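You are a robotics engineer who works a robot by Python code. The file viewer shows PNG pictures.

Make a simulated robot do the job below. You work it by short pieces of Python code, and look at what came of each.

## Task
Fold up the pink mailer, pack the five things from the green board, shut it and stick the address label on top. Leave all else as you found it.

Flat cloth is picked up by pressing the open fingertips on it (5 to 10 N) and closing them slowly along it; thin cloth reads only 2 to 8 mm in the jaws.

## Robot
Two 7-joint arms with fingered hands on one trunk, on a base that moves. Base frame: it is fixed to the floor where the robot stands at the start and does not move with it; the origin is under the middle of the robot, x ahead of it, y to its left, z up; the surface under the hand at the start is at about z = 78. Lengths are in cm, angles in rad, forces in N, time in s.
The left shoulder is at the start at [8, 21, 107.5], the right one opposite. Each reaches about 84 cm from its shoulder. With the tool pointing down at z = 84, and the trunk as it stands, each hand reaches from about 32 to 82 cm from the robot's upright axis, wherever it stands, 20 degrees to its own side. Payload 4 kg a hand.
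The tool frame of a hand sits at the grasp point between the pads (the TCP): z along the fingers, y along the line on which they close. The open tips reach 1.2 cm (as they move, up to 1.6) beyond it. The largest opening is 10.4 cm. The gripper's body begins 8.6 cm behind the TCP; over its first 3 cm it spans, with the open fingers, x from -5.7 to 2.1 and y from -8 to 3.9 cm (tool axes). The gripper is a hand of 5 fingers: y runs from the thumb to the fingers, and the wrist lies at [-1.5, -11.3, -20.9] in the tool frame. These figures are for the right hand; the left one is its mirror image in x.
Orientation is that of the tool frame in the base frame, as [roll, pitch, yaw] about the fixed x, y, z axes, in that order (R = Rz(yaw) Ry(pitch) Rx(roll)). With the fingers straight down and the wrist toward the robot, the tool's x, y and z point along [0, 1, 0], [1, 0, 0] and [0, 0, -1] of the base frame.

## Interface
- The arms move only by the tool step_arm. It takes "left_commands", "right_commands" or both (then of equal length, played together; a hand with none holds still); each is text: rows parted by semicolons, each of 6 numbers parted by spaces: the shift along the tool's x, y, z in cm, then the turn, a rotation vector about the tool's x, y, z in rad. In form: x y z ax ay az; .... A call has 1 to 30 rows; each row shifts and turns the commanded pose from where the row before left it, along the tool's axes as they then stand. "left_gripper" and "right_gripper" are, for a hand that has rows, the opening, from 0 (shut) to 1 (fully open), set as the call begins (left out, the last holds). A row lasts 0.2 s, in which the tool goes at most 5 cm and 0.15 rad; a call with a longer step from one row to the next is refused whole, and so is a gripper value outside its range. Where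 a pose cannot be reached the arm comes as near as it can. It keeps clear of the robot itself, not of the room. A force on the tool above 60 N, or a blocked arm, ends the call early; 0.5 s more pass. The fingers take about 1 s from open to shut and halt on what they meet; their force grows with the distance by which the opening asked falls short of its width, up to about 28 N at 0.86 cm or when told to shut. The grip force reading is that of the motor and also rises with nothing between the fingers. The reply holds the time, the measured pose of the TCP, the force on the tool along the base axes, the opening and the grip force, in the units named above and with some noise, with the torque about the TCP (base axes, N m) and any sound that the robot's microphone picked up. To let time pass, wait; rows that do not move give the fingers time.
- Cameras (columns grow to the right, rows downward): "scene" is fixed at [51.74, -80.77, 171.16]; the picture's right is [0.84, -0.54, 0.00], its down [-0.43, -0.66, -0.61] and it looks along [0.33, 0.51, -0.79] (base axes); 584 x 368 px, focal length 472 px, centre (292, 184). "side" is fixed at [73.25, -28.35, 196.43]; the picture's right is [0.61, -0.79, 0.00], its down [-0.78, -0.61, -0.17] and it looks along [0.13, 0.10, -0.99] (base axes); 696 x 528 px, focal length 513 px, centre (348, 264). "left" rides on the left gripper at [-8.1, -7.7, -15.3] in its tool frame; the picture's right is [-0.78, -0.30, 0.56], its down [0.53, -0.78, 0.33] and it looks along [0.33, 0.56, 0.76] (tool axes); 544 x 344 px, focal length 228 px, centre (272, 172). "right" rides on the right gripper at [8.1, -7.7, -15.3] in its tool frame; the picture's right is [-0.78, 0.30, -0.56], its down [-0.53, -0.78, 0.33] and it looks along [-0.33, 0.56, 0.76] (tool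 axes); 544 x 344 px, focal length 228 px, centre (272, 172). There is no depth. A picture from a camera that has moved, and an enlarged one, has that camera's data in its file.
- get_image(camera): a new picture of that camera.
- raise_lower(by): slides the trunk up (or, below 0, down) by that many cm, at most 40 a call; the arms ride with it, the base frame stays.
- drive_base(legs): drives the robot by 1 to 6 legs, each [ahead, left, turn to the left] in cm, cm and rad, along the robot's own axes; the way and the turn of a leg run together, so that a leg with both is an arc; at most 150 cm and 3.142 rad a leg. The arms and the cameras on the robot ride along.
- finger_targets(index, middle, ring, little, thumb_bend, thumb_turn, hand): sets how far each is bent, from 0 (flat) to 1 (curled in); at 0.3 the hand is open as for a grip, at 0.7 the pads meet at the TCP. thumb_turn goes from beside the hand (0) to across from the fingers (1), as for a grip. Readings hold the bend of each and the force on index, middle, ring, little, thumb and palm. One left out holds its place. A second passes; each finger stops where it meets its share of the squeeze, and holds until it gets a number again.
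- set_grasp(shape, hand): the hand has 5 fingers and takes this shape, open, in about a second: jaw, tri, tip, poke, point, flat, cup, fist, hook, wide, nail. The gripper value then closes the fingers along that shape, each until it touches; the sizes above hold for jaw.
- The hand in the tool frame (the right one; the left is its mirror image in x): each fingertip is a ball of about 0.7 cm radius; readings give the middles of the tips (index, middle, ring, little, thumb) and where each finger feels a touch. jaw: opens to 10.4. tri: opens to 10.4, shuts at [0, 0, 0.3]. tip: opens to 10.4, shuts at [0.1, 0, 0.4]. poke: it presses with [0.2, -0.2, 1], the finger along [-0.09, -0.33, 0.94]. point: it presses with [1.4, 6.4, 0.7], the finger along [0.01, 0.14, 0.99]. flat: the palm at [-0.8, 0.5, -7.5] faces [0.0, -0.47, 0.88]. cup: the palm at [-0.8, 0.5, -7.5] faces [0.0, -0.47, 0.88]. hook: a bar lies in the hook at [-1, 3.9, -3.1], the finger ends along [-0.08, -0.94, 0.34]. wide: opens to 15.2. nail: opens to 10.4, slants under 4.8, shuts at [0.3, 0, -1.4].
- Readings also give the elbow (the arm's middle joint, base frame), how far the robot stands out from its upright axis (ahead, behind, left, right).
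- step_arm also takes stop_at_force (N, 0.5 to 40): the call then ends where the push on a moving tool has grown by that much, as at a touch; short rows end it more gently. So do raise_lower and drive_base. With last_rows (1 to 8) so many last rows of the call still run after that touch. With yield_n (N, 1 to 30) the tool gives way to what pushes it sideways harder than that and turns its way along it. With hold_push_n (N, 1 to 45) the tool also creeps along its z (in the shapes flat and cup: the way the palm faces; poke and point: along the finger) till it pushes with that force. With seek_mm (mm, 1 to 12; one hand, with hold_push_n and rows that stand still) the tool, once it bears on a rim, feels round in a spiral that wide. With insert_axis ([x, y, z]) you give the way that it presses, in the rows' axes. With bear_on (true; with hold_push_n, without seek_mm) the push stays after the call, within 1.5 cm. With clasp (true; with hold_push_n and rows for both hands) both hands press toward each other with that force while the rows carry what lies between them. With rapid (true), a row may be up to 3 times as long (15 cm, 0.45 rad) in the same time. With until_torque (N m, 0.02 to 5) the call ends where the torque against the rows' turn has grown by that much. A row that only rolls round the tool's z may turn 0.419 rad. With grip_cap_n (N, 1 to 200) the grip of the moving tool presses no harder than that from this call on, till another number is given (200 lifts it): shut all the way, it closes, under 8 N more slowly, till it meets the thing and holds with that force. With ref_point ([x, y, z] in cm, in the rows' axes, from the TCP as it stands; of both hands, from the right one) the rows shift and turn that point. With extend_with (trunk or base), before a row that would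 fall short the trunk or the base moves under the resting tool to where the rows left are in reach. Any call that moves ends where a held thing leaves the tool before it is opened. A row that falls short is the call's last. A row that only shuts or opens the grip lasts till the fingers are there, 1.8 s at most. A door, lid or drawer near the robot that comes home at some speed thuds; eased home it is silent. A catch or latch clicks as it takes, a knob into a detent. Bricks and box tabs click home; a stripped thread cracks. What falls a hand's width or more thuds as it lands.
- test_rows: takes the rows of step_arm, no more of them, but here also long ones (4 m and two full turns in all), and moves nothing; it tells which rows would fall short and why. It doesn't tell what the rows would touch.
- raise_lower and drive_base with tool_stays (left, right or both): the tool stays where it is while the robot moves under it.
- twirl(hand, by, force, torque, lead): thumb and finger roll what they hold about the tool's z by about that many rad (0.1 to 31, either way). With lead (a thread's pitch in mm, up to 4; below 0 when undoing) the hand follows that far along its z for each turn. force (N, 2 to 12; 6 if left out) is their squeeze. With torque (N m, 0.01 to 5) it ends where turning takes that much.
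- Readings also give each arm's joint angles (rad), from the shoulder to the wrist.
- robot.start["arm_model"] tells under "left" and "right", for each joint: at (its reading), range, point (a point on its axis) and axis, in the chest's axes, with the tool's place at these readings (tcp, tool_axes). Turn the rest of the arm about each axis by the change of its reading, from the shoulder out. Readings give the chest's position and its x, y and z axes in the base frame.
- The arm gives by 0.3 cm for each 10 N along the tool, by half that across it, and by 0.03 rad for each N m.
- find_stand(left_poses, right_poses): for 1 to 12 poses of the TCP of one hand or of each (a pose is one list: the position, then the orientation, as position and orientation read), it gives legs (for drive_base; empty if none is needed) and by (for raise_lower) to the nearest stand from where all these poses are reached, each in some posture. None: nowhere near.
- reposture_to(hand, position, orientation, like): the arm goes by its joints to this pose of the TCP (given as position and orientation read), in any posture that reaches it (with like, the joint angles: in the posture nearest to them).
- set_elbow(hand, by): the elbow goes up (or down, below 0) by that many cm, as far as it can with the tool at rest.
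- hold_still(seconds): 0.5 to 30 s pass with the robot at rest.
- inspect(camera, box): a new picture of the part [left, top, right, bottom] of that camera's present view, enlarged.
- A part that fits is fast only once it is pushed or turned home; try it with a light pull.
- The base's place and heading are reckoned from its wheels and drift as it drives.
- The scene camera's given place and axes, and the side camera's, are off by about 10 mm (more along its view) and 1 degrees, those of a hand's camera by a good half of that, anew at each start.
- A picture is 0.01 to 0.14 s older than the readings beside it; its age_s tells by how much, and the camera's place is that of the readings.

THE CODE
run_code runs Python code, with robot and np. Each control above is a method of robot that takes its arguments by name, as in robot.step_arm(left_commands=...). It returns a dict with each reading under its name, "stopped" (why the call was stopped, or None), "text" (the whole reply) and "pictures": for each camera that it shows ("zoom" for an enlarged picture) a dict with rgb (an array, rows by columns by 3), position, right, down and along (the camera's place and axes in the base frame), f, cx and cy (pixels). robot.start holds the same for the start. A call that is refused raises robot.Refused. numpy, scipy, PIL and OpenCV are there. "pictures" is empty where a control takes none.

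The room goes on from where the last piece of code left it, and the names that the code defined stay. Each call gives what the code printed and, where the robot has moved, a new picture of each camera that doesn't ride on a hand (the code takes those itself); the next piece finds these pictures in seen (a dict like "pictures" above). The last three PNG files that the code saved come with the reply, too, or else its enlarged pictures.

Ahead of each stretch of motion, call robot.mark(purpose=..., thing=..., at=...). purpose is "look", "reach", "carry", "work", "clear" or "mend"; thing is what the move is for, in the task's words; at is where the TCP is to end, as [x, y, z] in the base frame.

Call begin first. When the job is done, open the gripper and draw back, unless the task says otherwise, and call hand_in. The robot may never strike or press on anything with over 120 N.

Request:
begin()

```text
The code runs in /workdir/runs/start0.
time: 0.0
left_position: [53.46, 25.15, 97.41]
left_orientation: [-3.141, 0.001, 1.572]
left_ft_force: [0.3, 0.7, 1.2]
left_wrist_torque: [-0.01, -0.02, 0.0]
left_width: 10.37
left_gripper_force: 0.0
left_shape: jaw
left_bend: [0.3, 0.3, 0.3, 0.3, 0.3, 0.97]
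left_finger forces: [0.1, 0.0, 0.0, 0.0, 0.0, 0.0]
left_fingertips: [[-0.56, 5.76, 0.23], [1.14, 5.89, 0.38], [2.79, 5.97, -0.07], [4.34, 5.75, -1.88], [0.03, -5.91, 0.25]]
left_joint angles: [0.487, 1.077, -0.408, 1.724, 0.504, -2.012, 0.234]
left_elbow: [30.14, 33.96, 91.88]
right_position: [53.4, -15.43, 90.55]
right_orientation: [-3.139, -0.001, 1.571]
right_ft_force: [-0.1, -1.0, 0.2]
right_wrist_torque: [0.01, 0.0, -0.04]
right_width: 10.38
right_gripper_force: 0.1
right_shape: jaw
right_bend: [0.3, 0.3, 0.3, 0.3, 0.3, 0.97]
right_finger forces: [0.0, 0.1, 0.0, 0.0, 0.1, 0.0]
right_fingertips: [[0.63, 5.8, 0.34], [-1.07, 5.89, 0.42], [-2.76, 5.82, 0.05], [-4.27, 5.73, -1.87], [0.04, -5.97, 0.19]]
right_joint angles: [-0.115, 0.792, -0.007, 1.798, -0.073, -1.944, 0.072]
right_elbow: [27.96, -18.71, 85.08]
trunk travel left (down, up): [-45.0, 39.0]
robot x, y, heading: [-0.28, 0.17, 0.001]
stands out: [61.1, 27.0, 40.2, 28.1]
chest position: [0.24, 0.09, 107.47]
chest axes: [[1.0, 0.0, -0.0029], [0.0, 1.0, -0.0005], [0.0029, 0.0005, 1.0]]
at 0 s; pictures: scene, side
```

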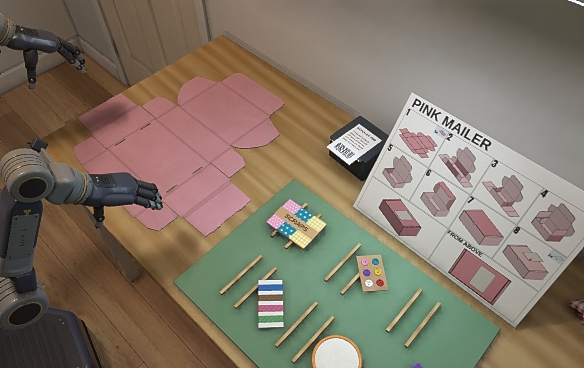

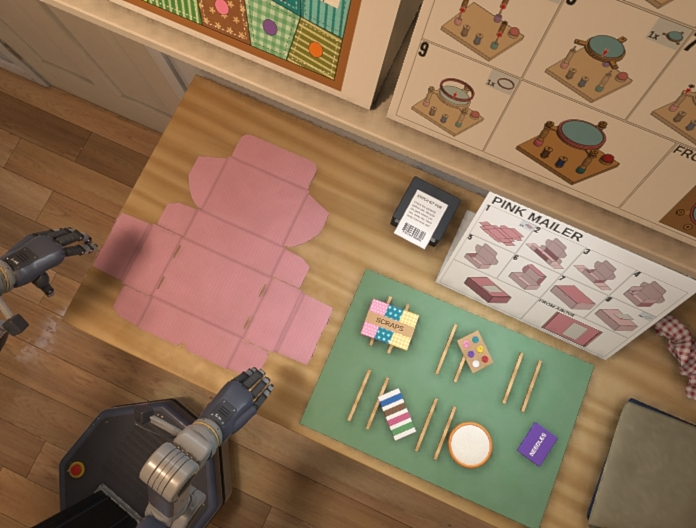

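```python
from PIL import Image
import os
print(robot.start.keys())
def save(p,name):
    Image.fromarray(np.asarray(p['rgb']).astype('uint8')).save(name)
r=robot.inspect(camera='scene',box=[350,85,584,330]); print(r['text']); save(r['pictures']['zoom'],'a.png'); print({k:(v.shape if k=='rgb' else v) for k,v in r['pictures']['zoom'].items()})
r=robot.inspect(camera='side',box=[430,180,680,370]); save(r['pictures']['zoom'],'b.png')
r=robot.inspect(camera='side',box=[80,120,350,390]); save(r['pictures']['zoom'],'c.png')
print(robot.start['arm_model'])
```

```text
dict_keys(['stopped', 'text', 'time', 'left_position', 'left_orientation', 'left_ft_force', 'left_wrist_torque', 'left_width', 'left_gripper_force', 'left_shape', 'left_bend', 'left_finger forces', 'left_fingertips', 'left_joint angles', 'left_elbow', 'right_position', 'right_orientation', 'right_ft_force', 'right_wrist_torque', 'right_width', 'right_gripper_force', 'right_shape', 'right_bend', 'right_finger forces', 'right_fingertips', 'right_joint angles', 'right_elbow', 'trunk travel left (down, up)', 'robot x, y, heading', 'stands out', 'chest position', 'chest axes', 'pictures', 'arm_model'])
1.50 times; it has an f, cx and cy of its own
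{'position': array([ 51.74, -80.77, 171.16]), 'right': array([ 0.8398, -0.5429,  0.    ]), 'down': array([-0.4289, -0.6634, -0.6131]), 'along': array([ 0.3329,  0.5149, -0.79  ]), 'f': 709.7, 'cx': 145.4, 'cy': 148.7, 'age_s': 0.018, 'rgb': (368, 584, 3)}
{'left': {'at': [0.48642, 1.07739, -0.40806, 1.72526, 0.50492, -2.01289, 0.23353], 'range': [[-1.8675, 1.8675], [-1.15192, 2.16421], [-2.56563, 2.56563], [0.03491, 2.56563], [-2.86234, 2.86234], [-2.00713, 2.00713], [-3.00197, 3.00197]], 'point': [[7.67, 20.94, 7.04], [7.69, 20.95, 0.04], [14.71, 24.65, -4.2], [29.95, 33.6, -15.71], [32.47, 30.82, -6.65], [41.46, 26.54, 11.16], [45.7, 26.55, 5.59]], 'axis': [[-0.0029, -0.0005, 1.0], [0.4674, -0.884, 0.0009], [-0.78, -0.4119, 0.4711], [0.264, -0.8991, -0.3492], [-0.4407, 0.2096, -0.8728], [-0.184, -0.9728, -0.1407], [-0.6056, -0.0005, 0.7958]], 'slides': [False, False, False, False, False, False, False], 'tcp': [52.9, 25.06, -9.71], 'tool_axes': [[-0.0001, 1.0, 0.0005], [1.0, 0.0001, 0.0047], [0.0047, 0.0005, -1.0]]}, 'right': {'at': [-0.11484, 0.79255, -0.00611, 1.79682, -0.07295, -1.94447, 0.07138], 'range': [[-1.8675, 1.8675], [-1.15192, 2.16421], [-2.56563, 2.56563], [0.03491, 2.56563], [-2.86234, 2.86234], [-2.00713, 2.00713], [-3.00197, 3.00197]], 'point': [[7.67, -21.06, 7.02], [7.69, -21.05, 0.02], [14.07, -20.32, -6.28], [27.58, -18.77, -22.41], [30.86, -18.34, -13.17], [41.42, -17.0, 4.22], [45.66, -16.99, -1.35]], 'axis': [[0.0029, 0.0005, -1.0], [0.1145, -0.9934, -0.0002], [0.7094, 0.0819, -0.7], [0.1188, -0.9929, 0.0042], [0.5179, 0.0656, 0.8529], [0.0568, -0.9975, 0.0423], [0.6056, 0.0007, -0.7958]], 'slides': [False, False, False, False, False, False, False], 'tcp': [52.87, -15.48, -16.64], 'tool_axes': [[0.0, 1.0, 0.0009], [1.0, 0.0, 0.0047], [0.0047, 0.0009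, -1.0]]}}
at 0 s; pictures: a.png, b.png, c.png
```

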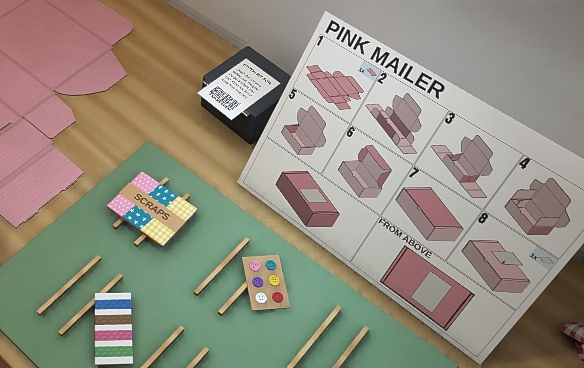

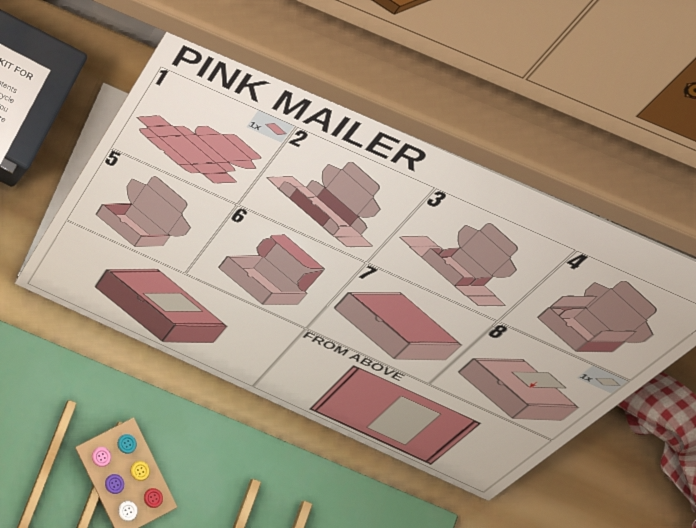

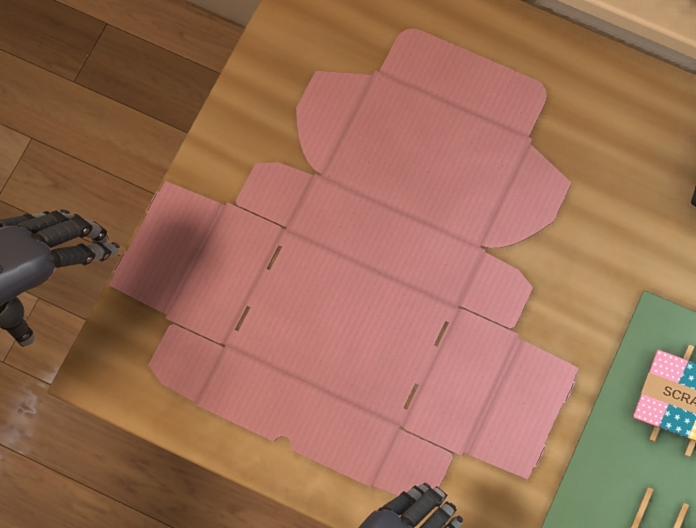

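```python
def zoom(cam,box,name=None):
    r=robot.inspect(camera=cam,box=box); p=r['pictures']['zoom']
    if name: save(p,name)
    return p
zoom('scene',[395,115,490,180],'a.png')
zoom('scene',[470,155,584,260],'b.png')
zoom('scene',[375,150,470,250],'c.png')
```

```text
at 0 s; pictures: a.png, b.png, c.png
```

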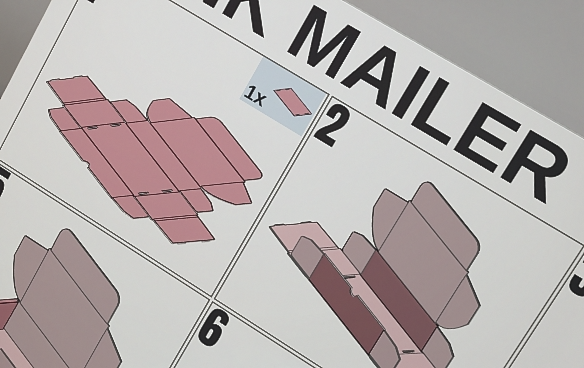

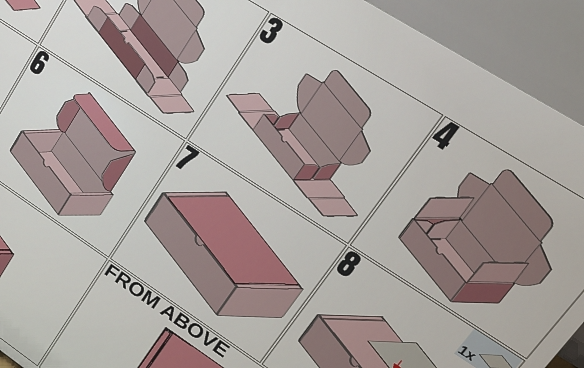

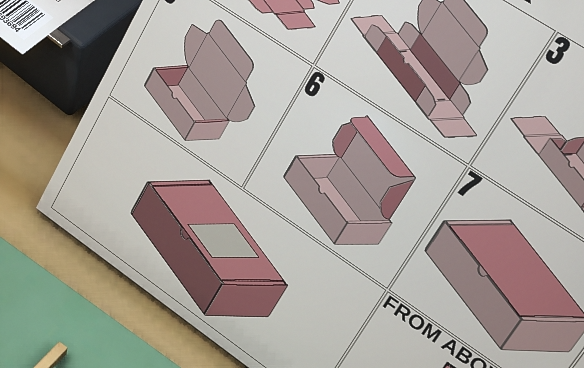

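```python
zoom('side',[470,205,585,293],'a.png')
zoom('side',[555,240,670,328],'b.png')
zoom('side',[510,280,645,360],'c.png')
```

```text
at 0 s; pictures: a.png, b.png, c.png
```

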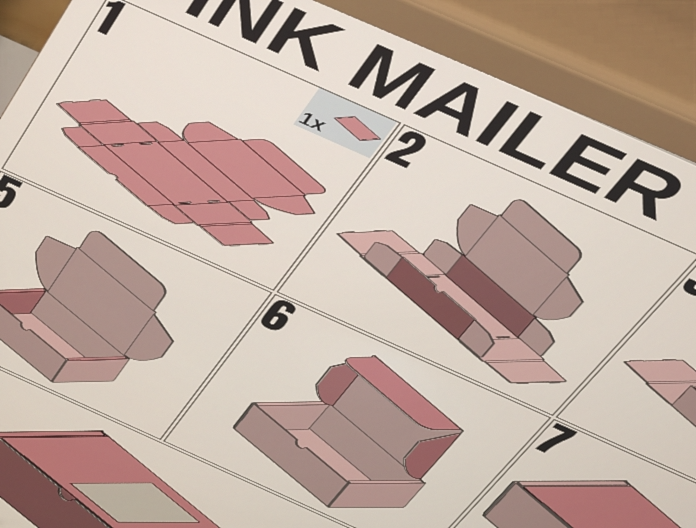

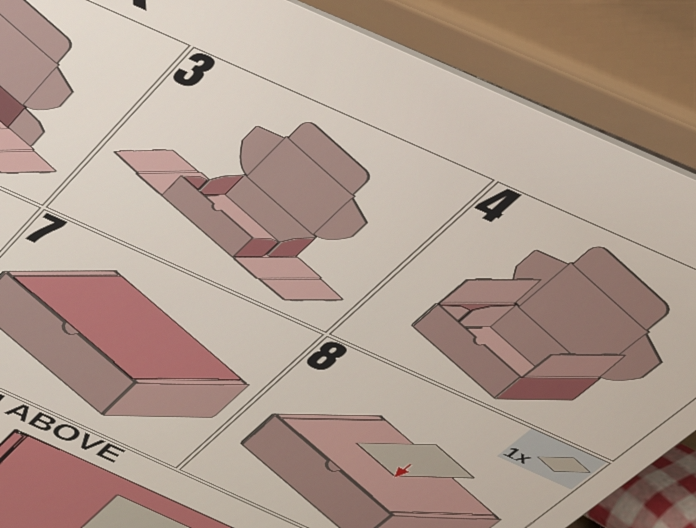

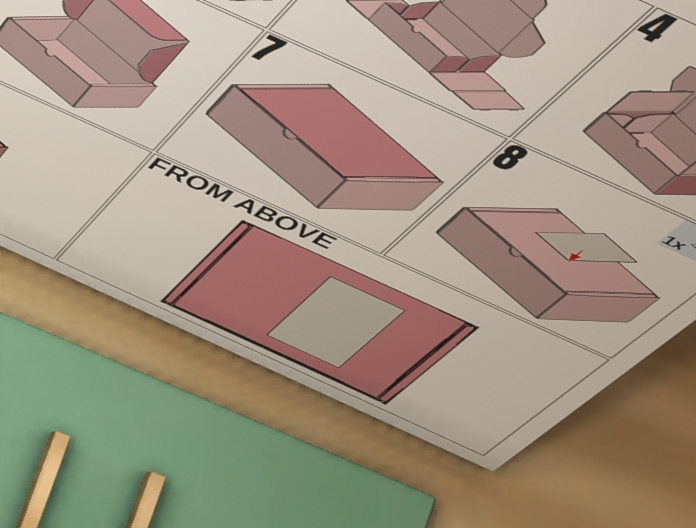

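```python
import cv2
from scipy.spatial.transform import Rotation as Rot
from PIL import ImageDraw
np.set_printoptions(precision=2,suppress=True,linewidth=150)
def ray(p,u,v):
    d=np.array(p['right'])*(u-p['cx'])/p['f']+np.array(p['down'])*(v-p['cy'])/p['f']+np.array(p['along'])
    return np.array(p['position']),d/np.linalg.norm(d)
def onz(p,u,v,z):
    o,d=ray(p,u,v); return o+d*(z-o[2])/d[2]
def proj(p,X):
    X=np.asarray(X,float)-np.array(p['position']); z=X@np.array(p['along'])
    return np.stack([p['cx']+p['f']*(X@np.array(p['right']))/z,p['cy']+p['f']*(X@np.array(p['down']))/z],-1)
def tri(*obs):
    A=np.zeros((3,3));b=np.zeros(3)
    for p,u,v in obs:
        o,d=ray(p,u,v);M=np.eye(3)-np.outer(d,d);A+=M;b+=M@o
    X=np.linalg.solve(A,b)
    return X,[float(np.linalg.norm(proj(p,X)-[u,v])) for p,u,v in obs]
def rect(p,z,x0,x1,y0,y1,s=12,grid=5,name=None):
    # image: up = +x, right = -y
    H=int((x1-x0)*s);W=int((y1-y0)*s)
    xs=x1-(np.arange(H)+0.0)/s; ys=y1-(np.arange(W)+0.0)/s
    X=np.stack([np.repeat(xs[:,None],W,1),np.repeat(ys[None,:],H,0),np.full((H,W),z)],-1)
    uv=proj(p,X).astype(np.float32)
    im=cv2.remap(np.asarray(p['rgb']).astype('uint8'),uv[...,0]-0.5,uv[...,1]-0.5,cv2.INTER_CUBIC)
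    I=Image.fromarray(im)
    if grid:
        d=ImageDraw.Draw(I,'RGBA')
        for x in np.arange(np.ceil(x0/grid)*grid,x1,grid):
            d.line([(0,(x1-x)*s),(W,(x1-x)*s)],fill=(0,255,255,70)); d.text((2,(x1-x)*s),'%g'%x,fill=(255,255,0))
        for y in np.arange(np.ceil(y0/grid)*grid,y1,grid):
            d.line([((y1-y)*s,0),((y1-y)*s,H)],fill=(0,255,255,70)); d.text(((y1-y)*s+2,2),'%g'%y,fill=(255,255,0))
    if name: I.save(name)
    return I
def img(cam,name=None):
    p=robot.get_image(camera=cam)['pictures'][cam]
    if name: save(p,name)
    return p
S0=img('side');C0=img('scene');L0=img('left','b.png');R0=img('right','c.png')
rect(S0,78,35,125,-100,45,s=8,name='a.png')
for p in (S0,C0,L0,R0): print({k:(v.shape if k=='rgb' else v) for k,v in p.items()})
```

```text
{'position': array([ 73.25, -28.35, 196.43]), 'right': array([ 0.61, -0.79,  0.  ]), 'down': array([-0.78, -0.61, -0.17]), 'along': array([ 0.13,  0.1 , -0.99]), 'f': 512.8, 'cx': 348.0, 'cy': 264.0, 'age_s': 0.04, 'rgb': (528, 696, 3)}
{'position': array([ 51.74, -80.77, 171.16]), 'right': array([ 0.84, -0.54,  0.  ]), 'down': array([-0.43, -0.66, -0.61]), 'along': array([ 0.33,  0.51, -0.79]), 'f': 472.5, 'cx': 292.0, 'cy': 184.0, 'age_s': 0.018, 'rgb': (368, 584, 3)}
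{'position': array([ 45.69,  17.01, 112.73]), 'right': array([-0.3 , -0.78, -0.56]), 'down': array([-0.78,  0.53, -0.33]), 'along': array([ 0.56,  0.33, -0.76]), 'f': 228.1, 'cx': 272.0, 'cy': 172.0, 'age_s': 0.042, 'rgb': (344, 544, 3)}
{'position': array([ 45.83,  -7.25, 105.86]), 'right': array([ 0.3 , -0.78,  0.56]), 'down': array([-0.78, -0.53, -0.33]), 'along': array([ 0.56, -0.34, -0.76]), 'f': 228.1, 'cx': 272.0, 'cy': 172.0, 'age_s': 0.037, 'rgb': (344, 544, 3)}
at 0 s; pictures: b.png, c.png, a.png
```

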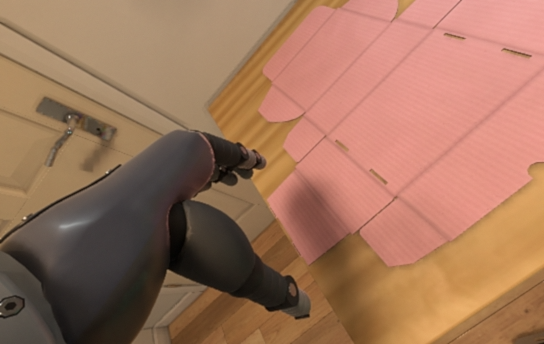

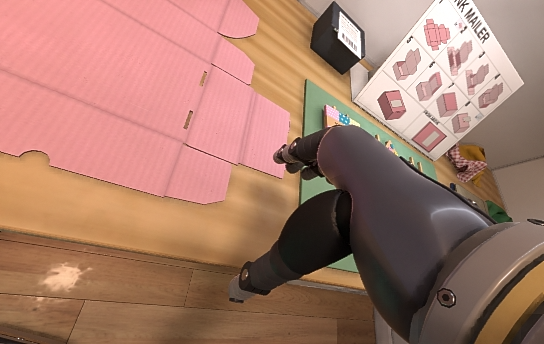

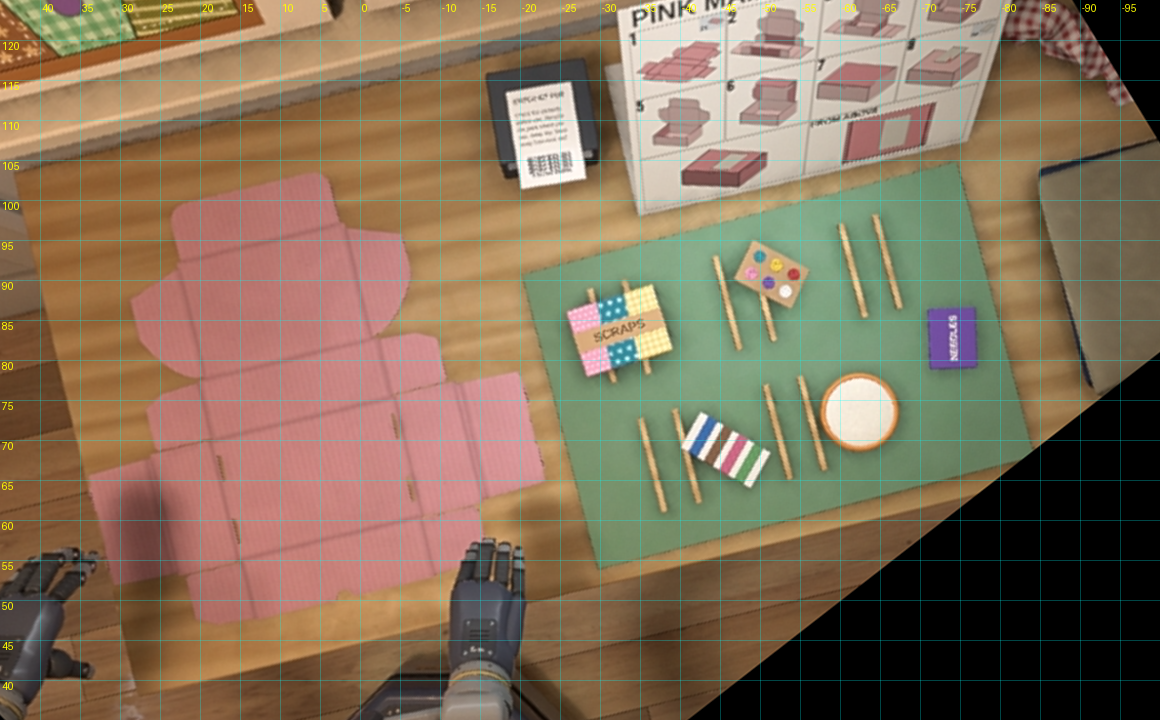

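```python
Zs=zoom('side',[85,125,345,385])
Zc=zoom('scene',[65,60,295,245],'a.png')
ZL=zoom('left',[250,0,544,280],'b.png')
ZR=zoom('right',[0,0,320,220],'c.png')
```

```text
at 0 s; pictures: a.png, b.png, c.png
```

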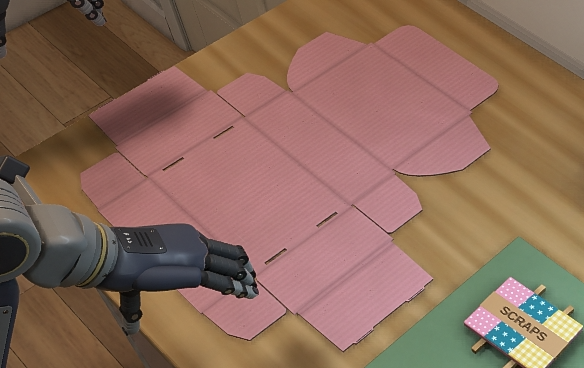

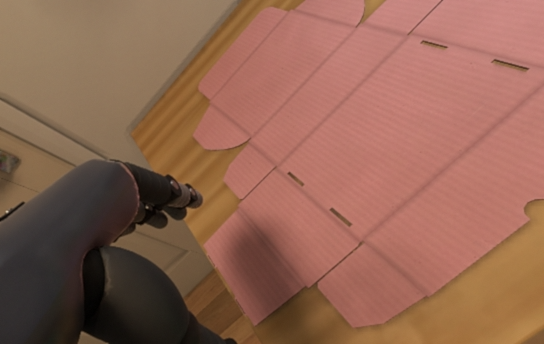

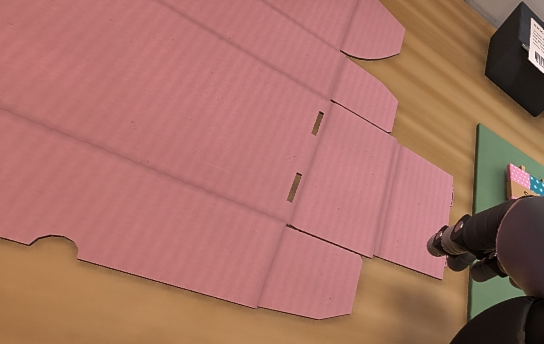

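```python
zoom('scene',[170,180,510,368],'a.png')
zoom('scene',[315,105,400,185],'b.png')
zoom('side',[340,280,570,480],'c.png')
```

```text
at 0 s; pictures: a.png, b.png, c.png
```

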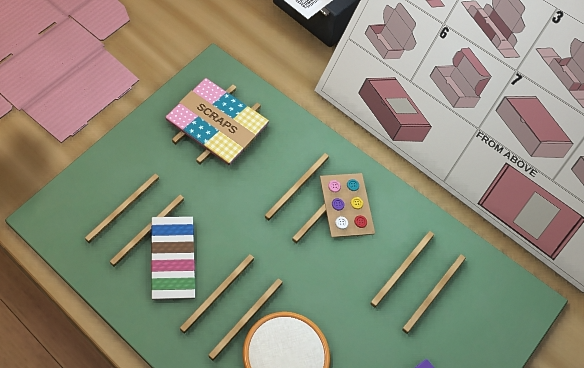

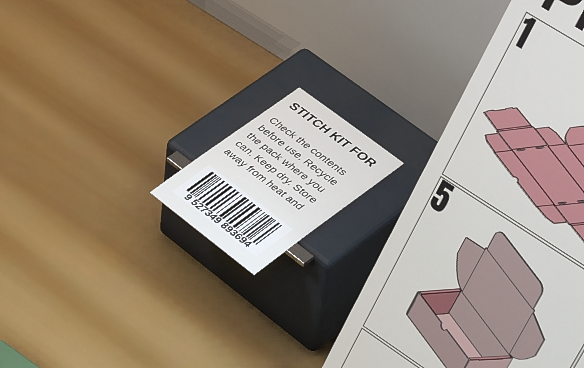

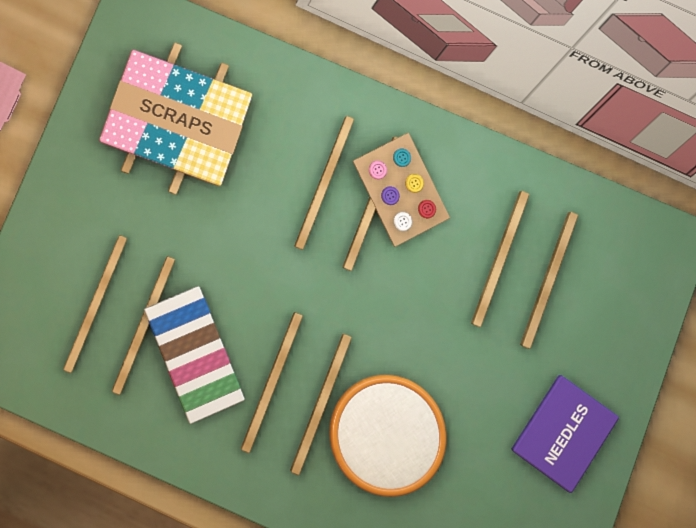

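```python
SZ={'side':(696,528),'scene':(584,368),'left':(544,344),'right':(544,344)}
def hires(cam,box=None,k=4):
    """picture of box magnified k times, stitched from enlargements; returns dict with base camera data"""
    W,H=SZ[cam]; base=img(cam)
    if box is None: box=[0,0,W,H]
    l,t,r_,b=[int(round(v)) for v in box]; l=max(l,0);t=max(t,0);r_=min(r_,W);b=min(b,H)
    out=np.zeros(((b-t)*k,(r_-l)*k,3),np.uint8)
    tw,th=W/k*0.96,H/k*0.96
    nx=int(np.ceil((r_-l)/tw));ny=int(np.ceil((b-t)/th))
    xe=np.round(np.linspace(l,r_,nx+1)).astype(int);ye=np.round(np.linspace(t,b,ny+1)).astype(int)
    for i in range(nx):
        for j in range(ny):
            bx=[max(xe[i]-1,0),max(ye[j]-1,0),min(xe[i+1]+1,W),min(ye[j+1]+1,H)]
            z=robot.inspect(camera=cam,box=[int(v) for v in bx])['pictures']['zoom']
            us=(np.arange((xe[i]-l)*k,(xe[i+1]-l)*k)+0.5)/k+l; vs=(np.arange((ye[j]-t)*k,(ye[j+1]-t)*k)+0.5)/k+t
            U,V=np.meshgrid((us-base['cx'])*z['f']/base['f']+z['cx']-0.5,(vs-base['cy'])*z['f']/base['f']+z['cy']-0.5)
            out[(ye[j]-t)*k:(ye[j+1]-t)*k,(xe[i]-l)*k:(xe[i+1]-l)*k]=cv2.remap(np.asarray(z['rgb']).astype('uint8'),U.astype('f4'),V.astype('f4'),cv2.INTER_LINEAR,borderMode=cv2.BORDER_REPLICATE)
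    p=dict(base);p['rgb']=out;p['f']=base['f']*k;p['cx']=(base['cx']-l)*k;p['cy']=(base['cy']-t)*k;p['cam']=cam
    return p
import time
t=time.time()
HS=hires('side',k=3);HC=hires('scene',k=3);HL=hires('left',k=3);HR=hires('right',k=3)
print(time.time()-t)
rect(HS,78.2,42,108,-26,40,s=16,name='a.png')
rect(HC,78.2,42,108,-26,40,s=16,name='b.png')
rect(HR,78.2,42,108,-26,40,s=16,name='c.png')
```

```text
28.687188386917114
at 0 s; pictures: a.png, b.png, c.png
```

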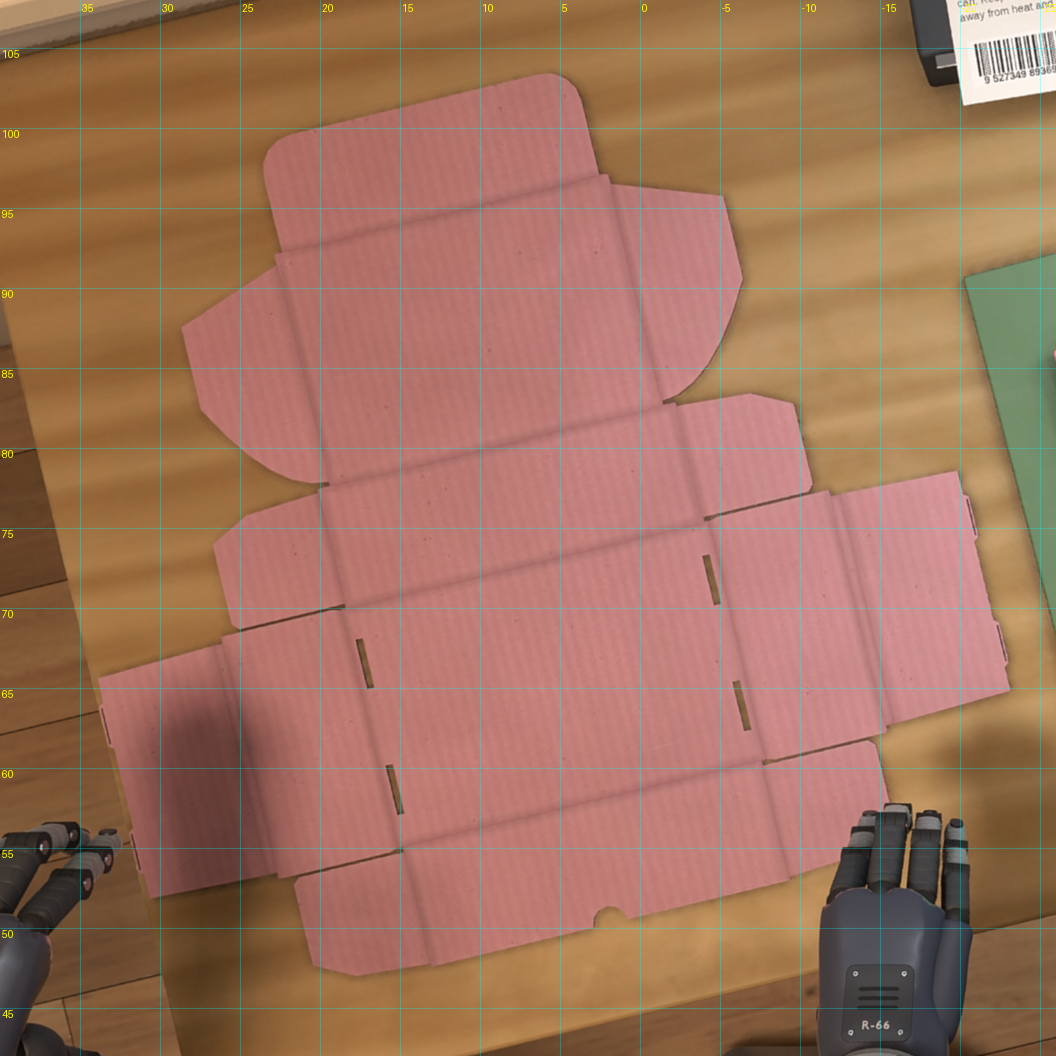

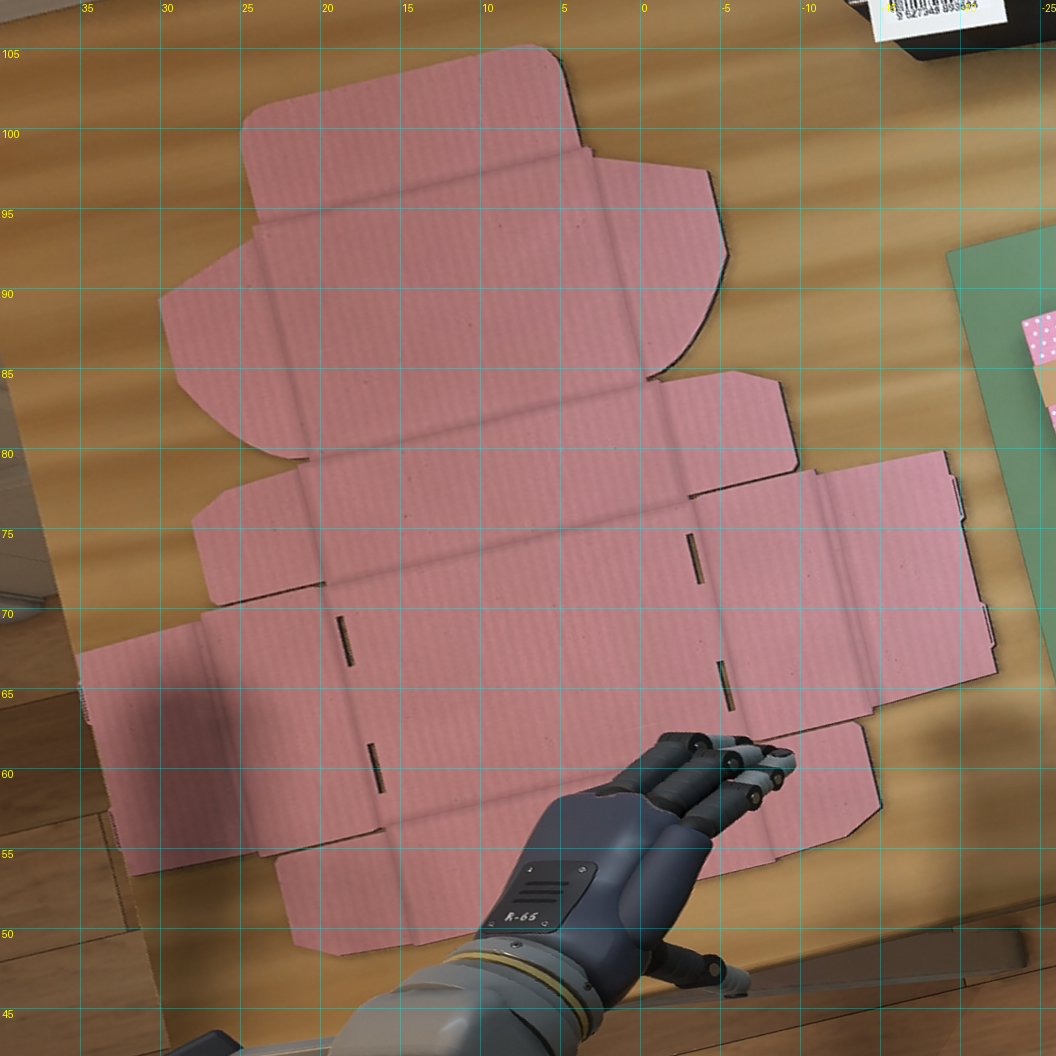

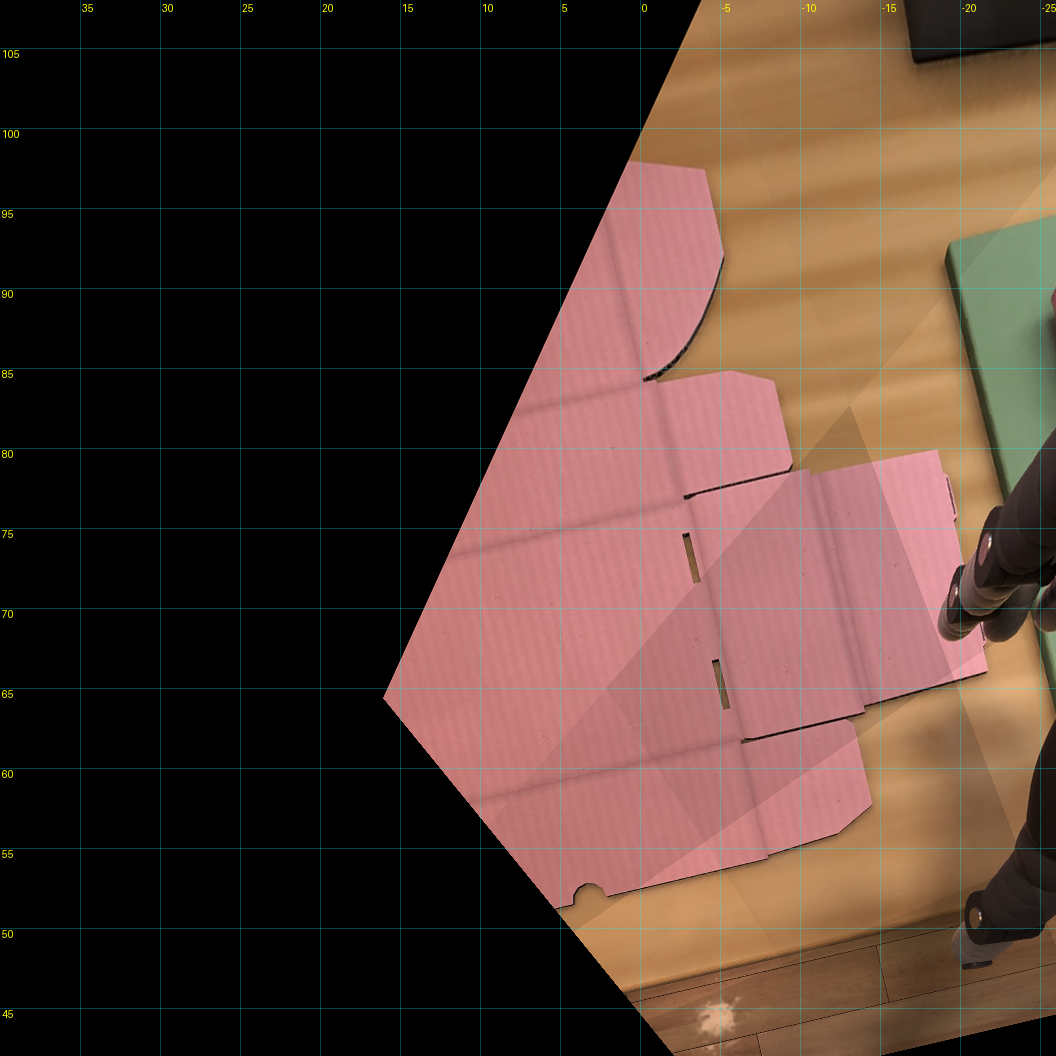

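```python
rect(HL,78.2,42,108,-26,40,s=16,name='a.png')
ST=robot.start
def Rof(r,h): return Rot.from_euler('xyz',r[h+'_orientation']).as_matrix()
def tips(r,h): return np.array(r[h+'_position'])+np.array(r[h+'_fingertips'])@Rof(r,h).T
def overlay(p,pts,rad=0.7,col=(255,255,0)):
    I=Image.fromarray(np.asarray(p['rgb']).astype('uint8'));d=ImageDraw.Draw(I)
    for X in pts:
        uv=proj(p,X);z=(np.array(X)-p['position'])@np.array(p['along']);rr=max(rad*p['f']/z,1.5)
        if z>0: d.ellipse([uv[0]-rr,uv[1]-rr,uv[0]+rr,uv[1]+rr],outline=col)
    return I
T=np.vstack([tips(ST,'left'),tips(ST,'right')]);print(T)
z1=zoom('side',[20,215,136,303]);z2=zoom('side',[180,350,296,438]);z3=zoom('scene',[10,35,107,96]);z4=zoom('scene',[80,170,177,231])
def mosaic(ims,n,name):
    w=max(i.size[0] for i in ims);h=max(i.size[1] for i in ims)
    M=Image.new('RGB',(w*n,h*((len(ims)+n-1)//n)))
    for k,i in enumerate(ims): M.paste(i,((k%n)*w,(k//n)*h))
    M.save(name)
mosaic([overlay(z,T) for z in (z1,z2)],2,'b.png');mosaic([overlay(z,T) for z in (z3,z4)],2,'c.png')
```

```text
[[ 59.22  24.6   97.18]
 [ 59.35  26.3   97.03]
 [ 59.43  27.95  97.47]
 [ 59.21  29.5   99.28]
 [ 47.55  25.17  97.16]
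 [ 59.2  -14.8   90.2 ]
 [ 59.29 -16.5   90.11]
 [ 59.22 -18.19  90.48]
 [ 59.14 -19.7   92.4 ]
 [ 47.43 -15.39  90.38]]
at 0 s; pictures: a.png, b.png, c.png
```

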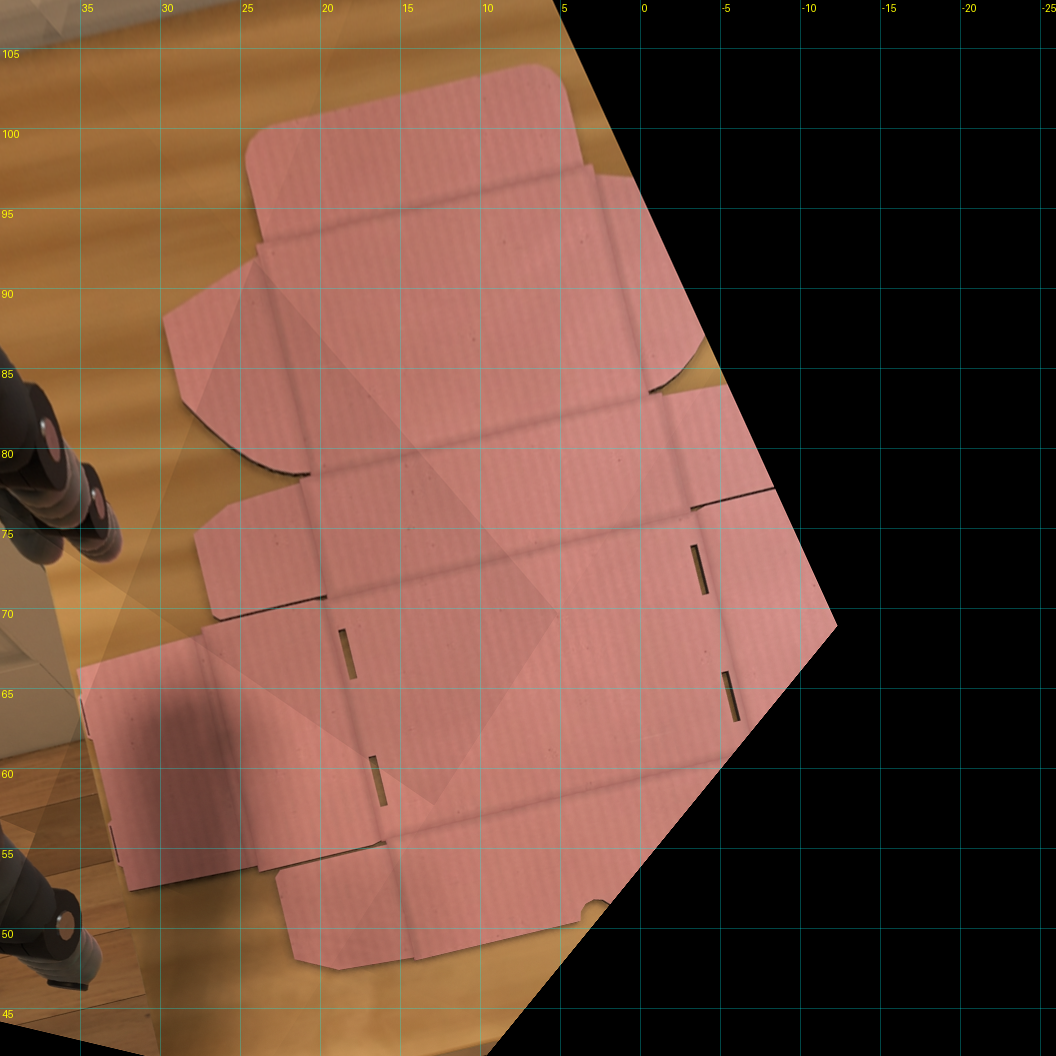

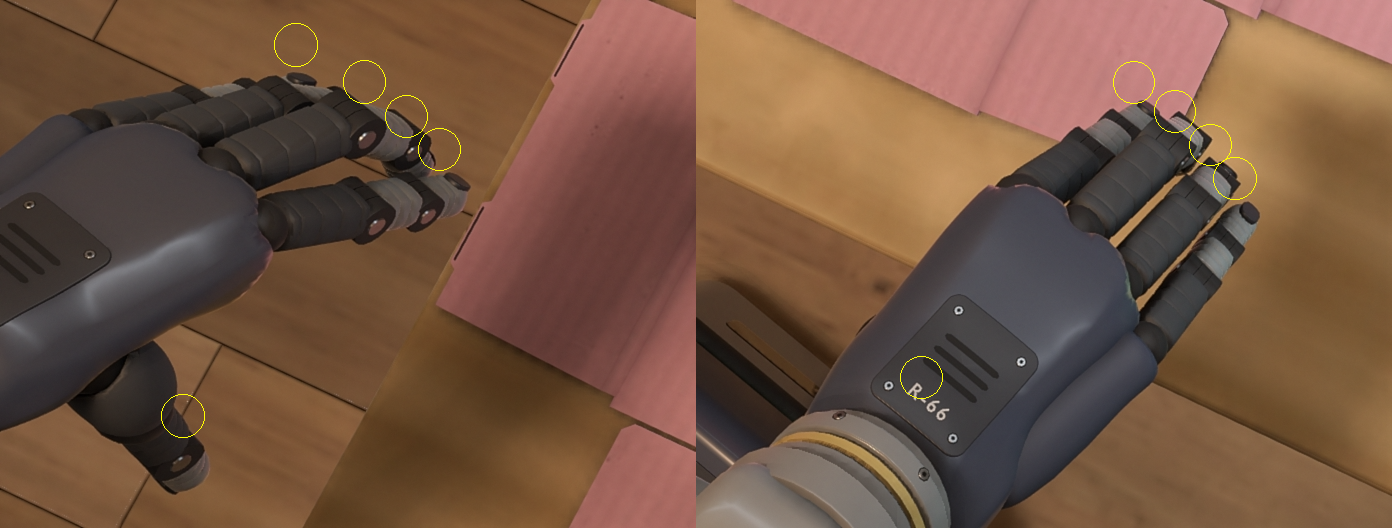

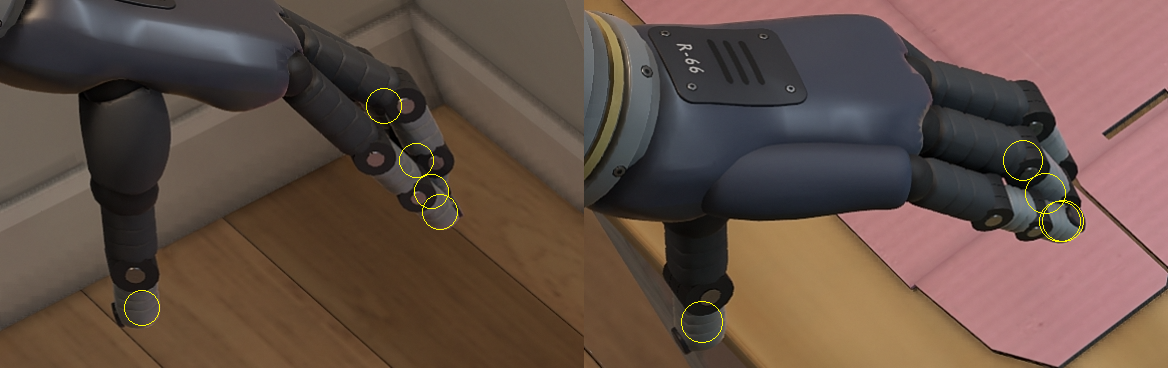

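```python
z5=zoom('left',[190,120,371,234]);z6=zoom('left',[200,230,381,344]);z7=zoom('right',[200,100,381,214]);z8=zoom('right',[160,230,341,344])
mosaic([overlay(z,T) for z in (z5,z6,z7,z8)],2,'a.png')
z9=zoom('side',[370,165,486,253]);z10=zoom('scene',[312,110,409,171]);z11=zoom('right',[290,0,426,86])
mosaic([Image.fromarray(z['rgb']) for z in (z9,z10,z11)],2,'b.png')
```

```text
at 0 s; pictures: a.png, b.png
```

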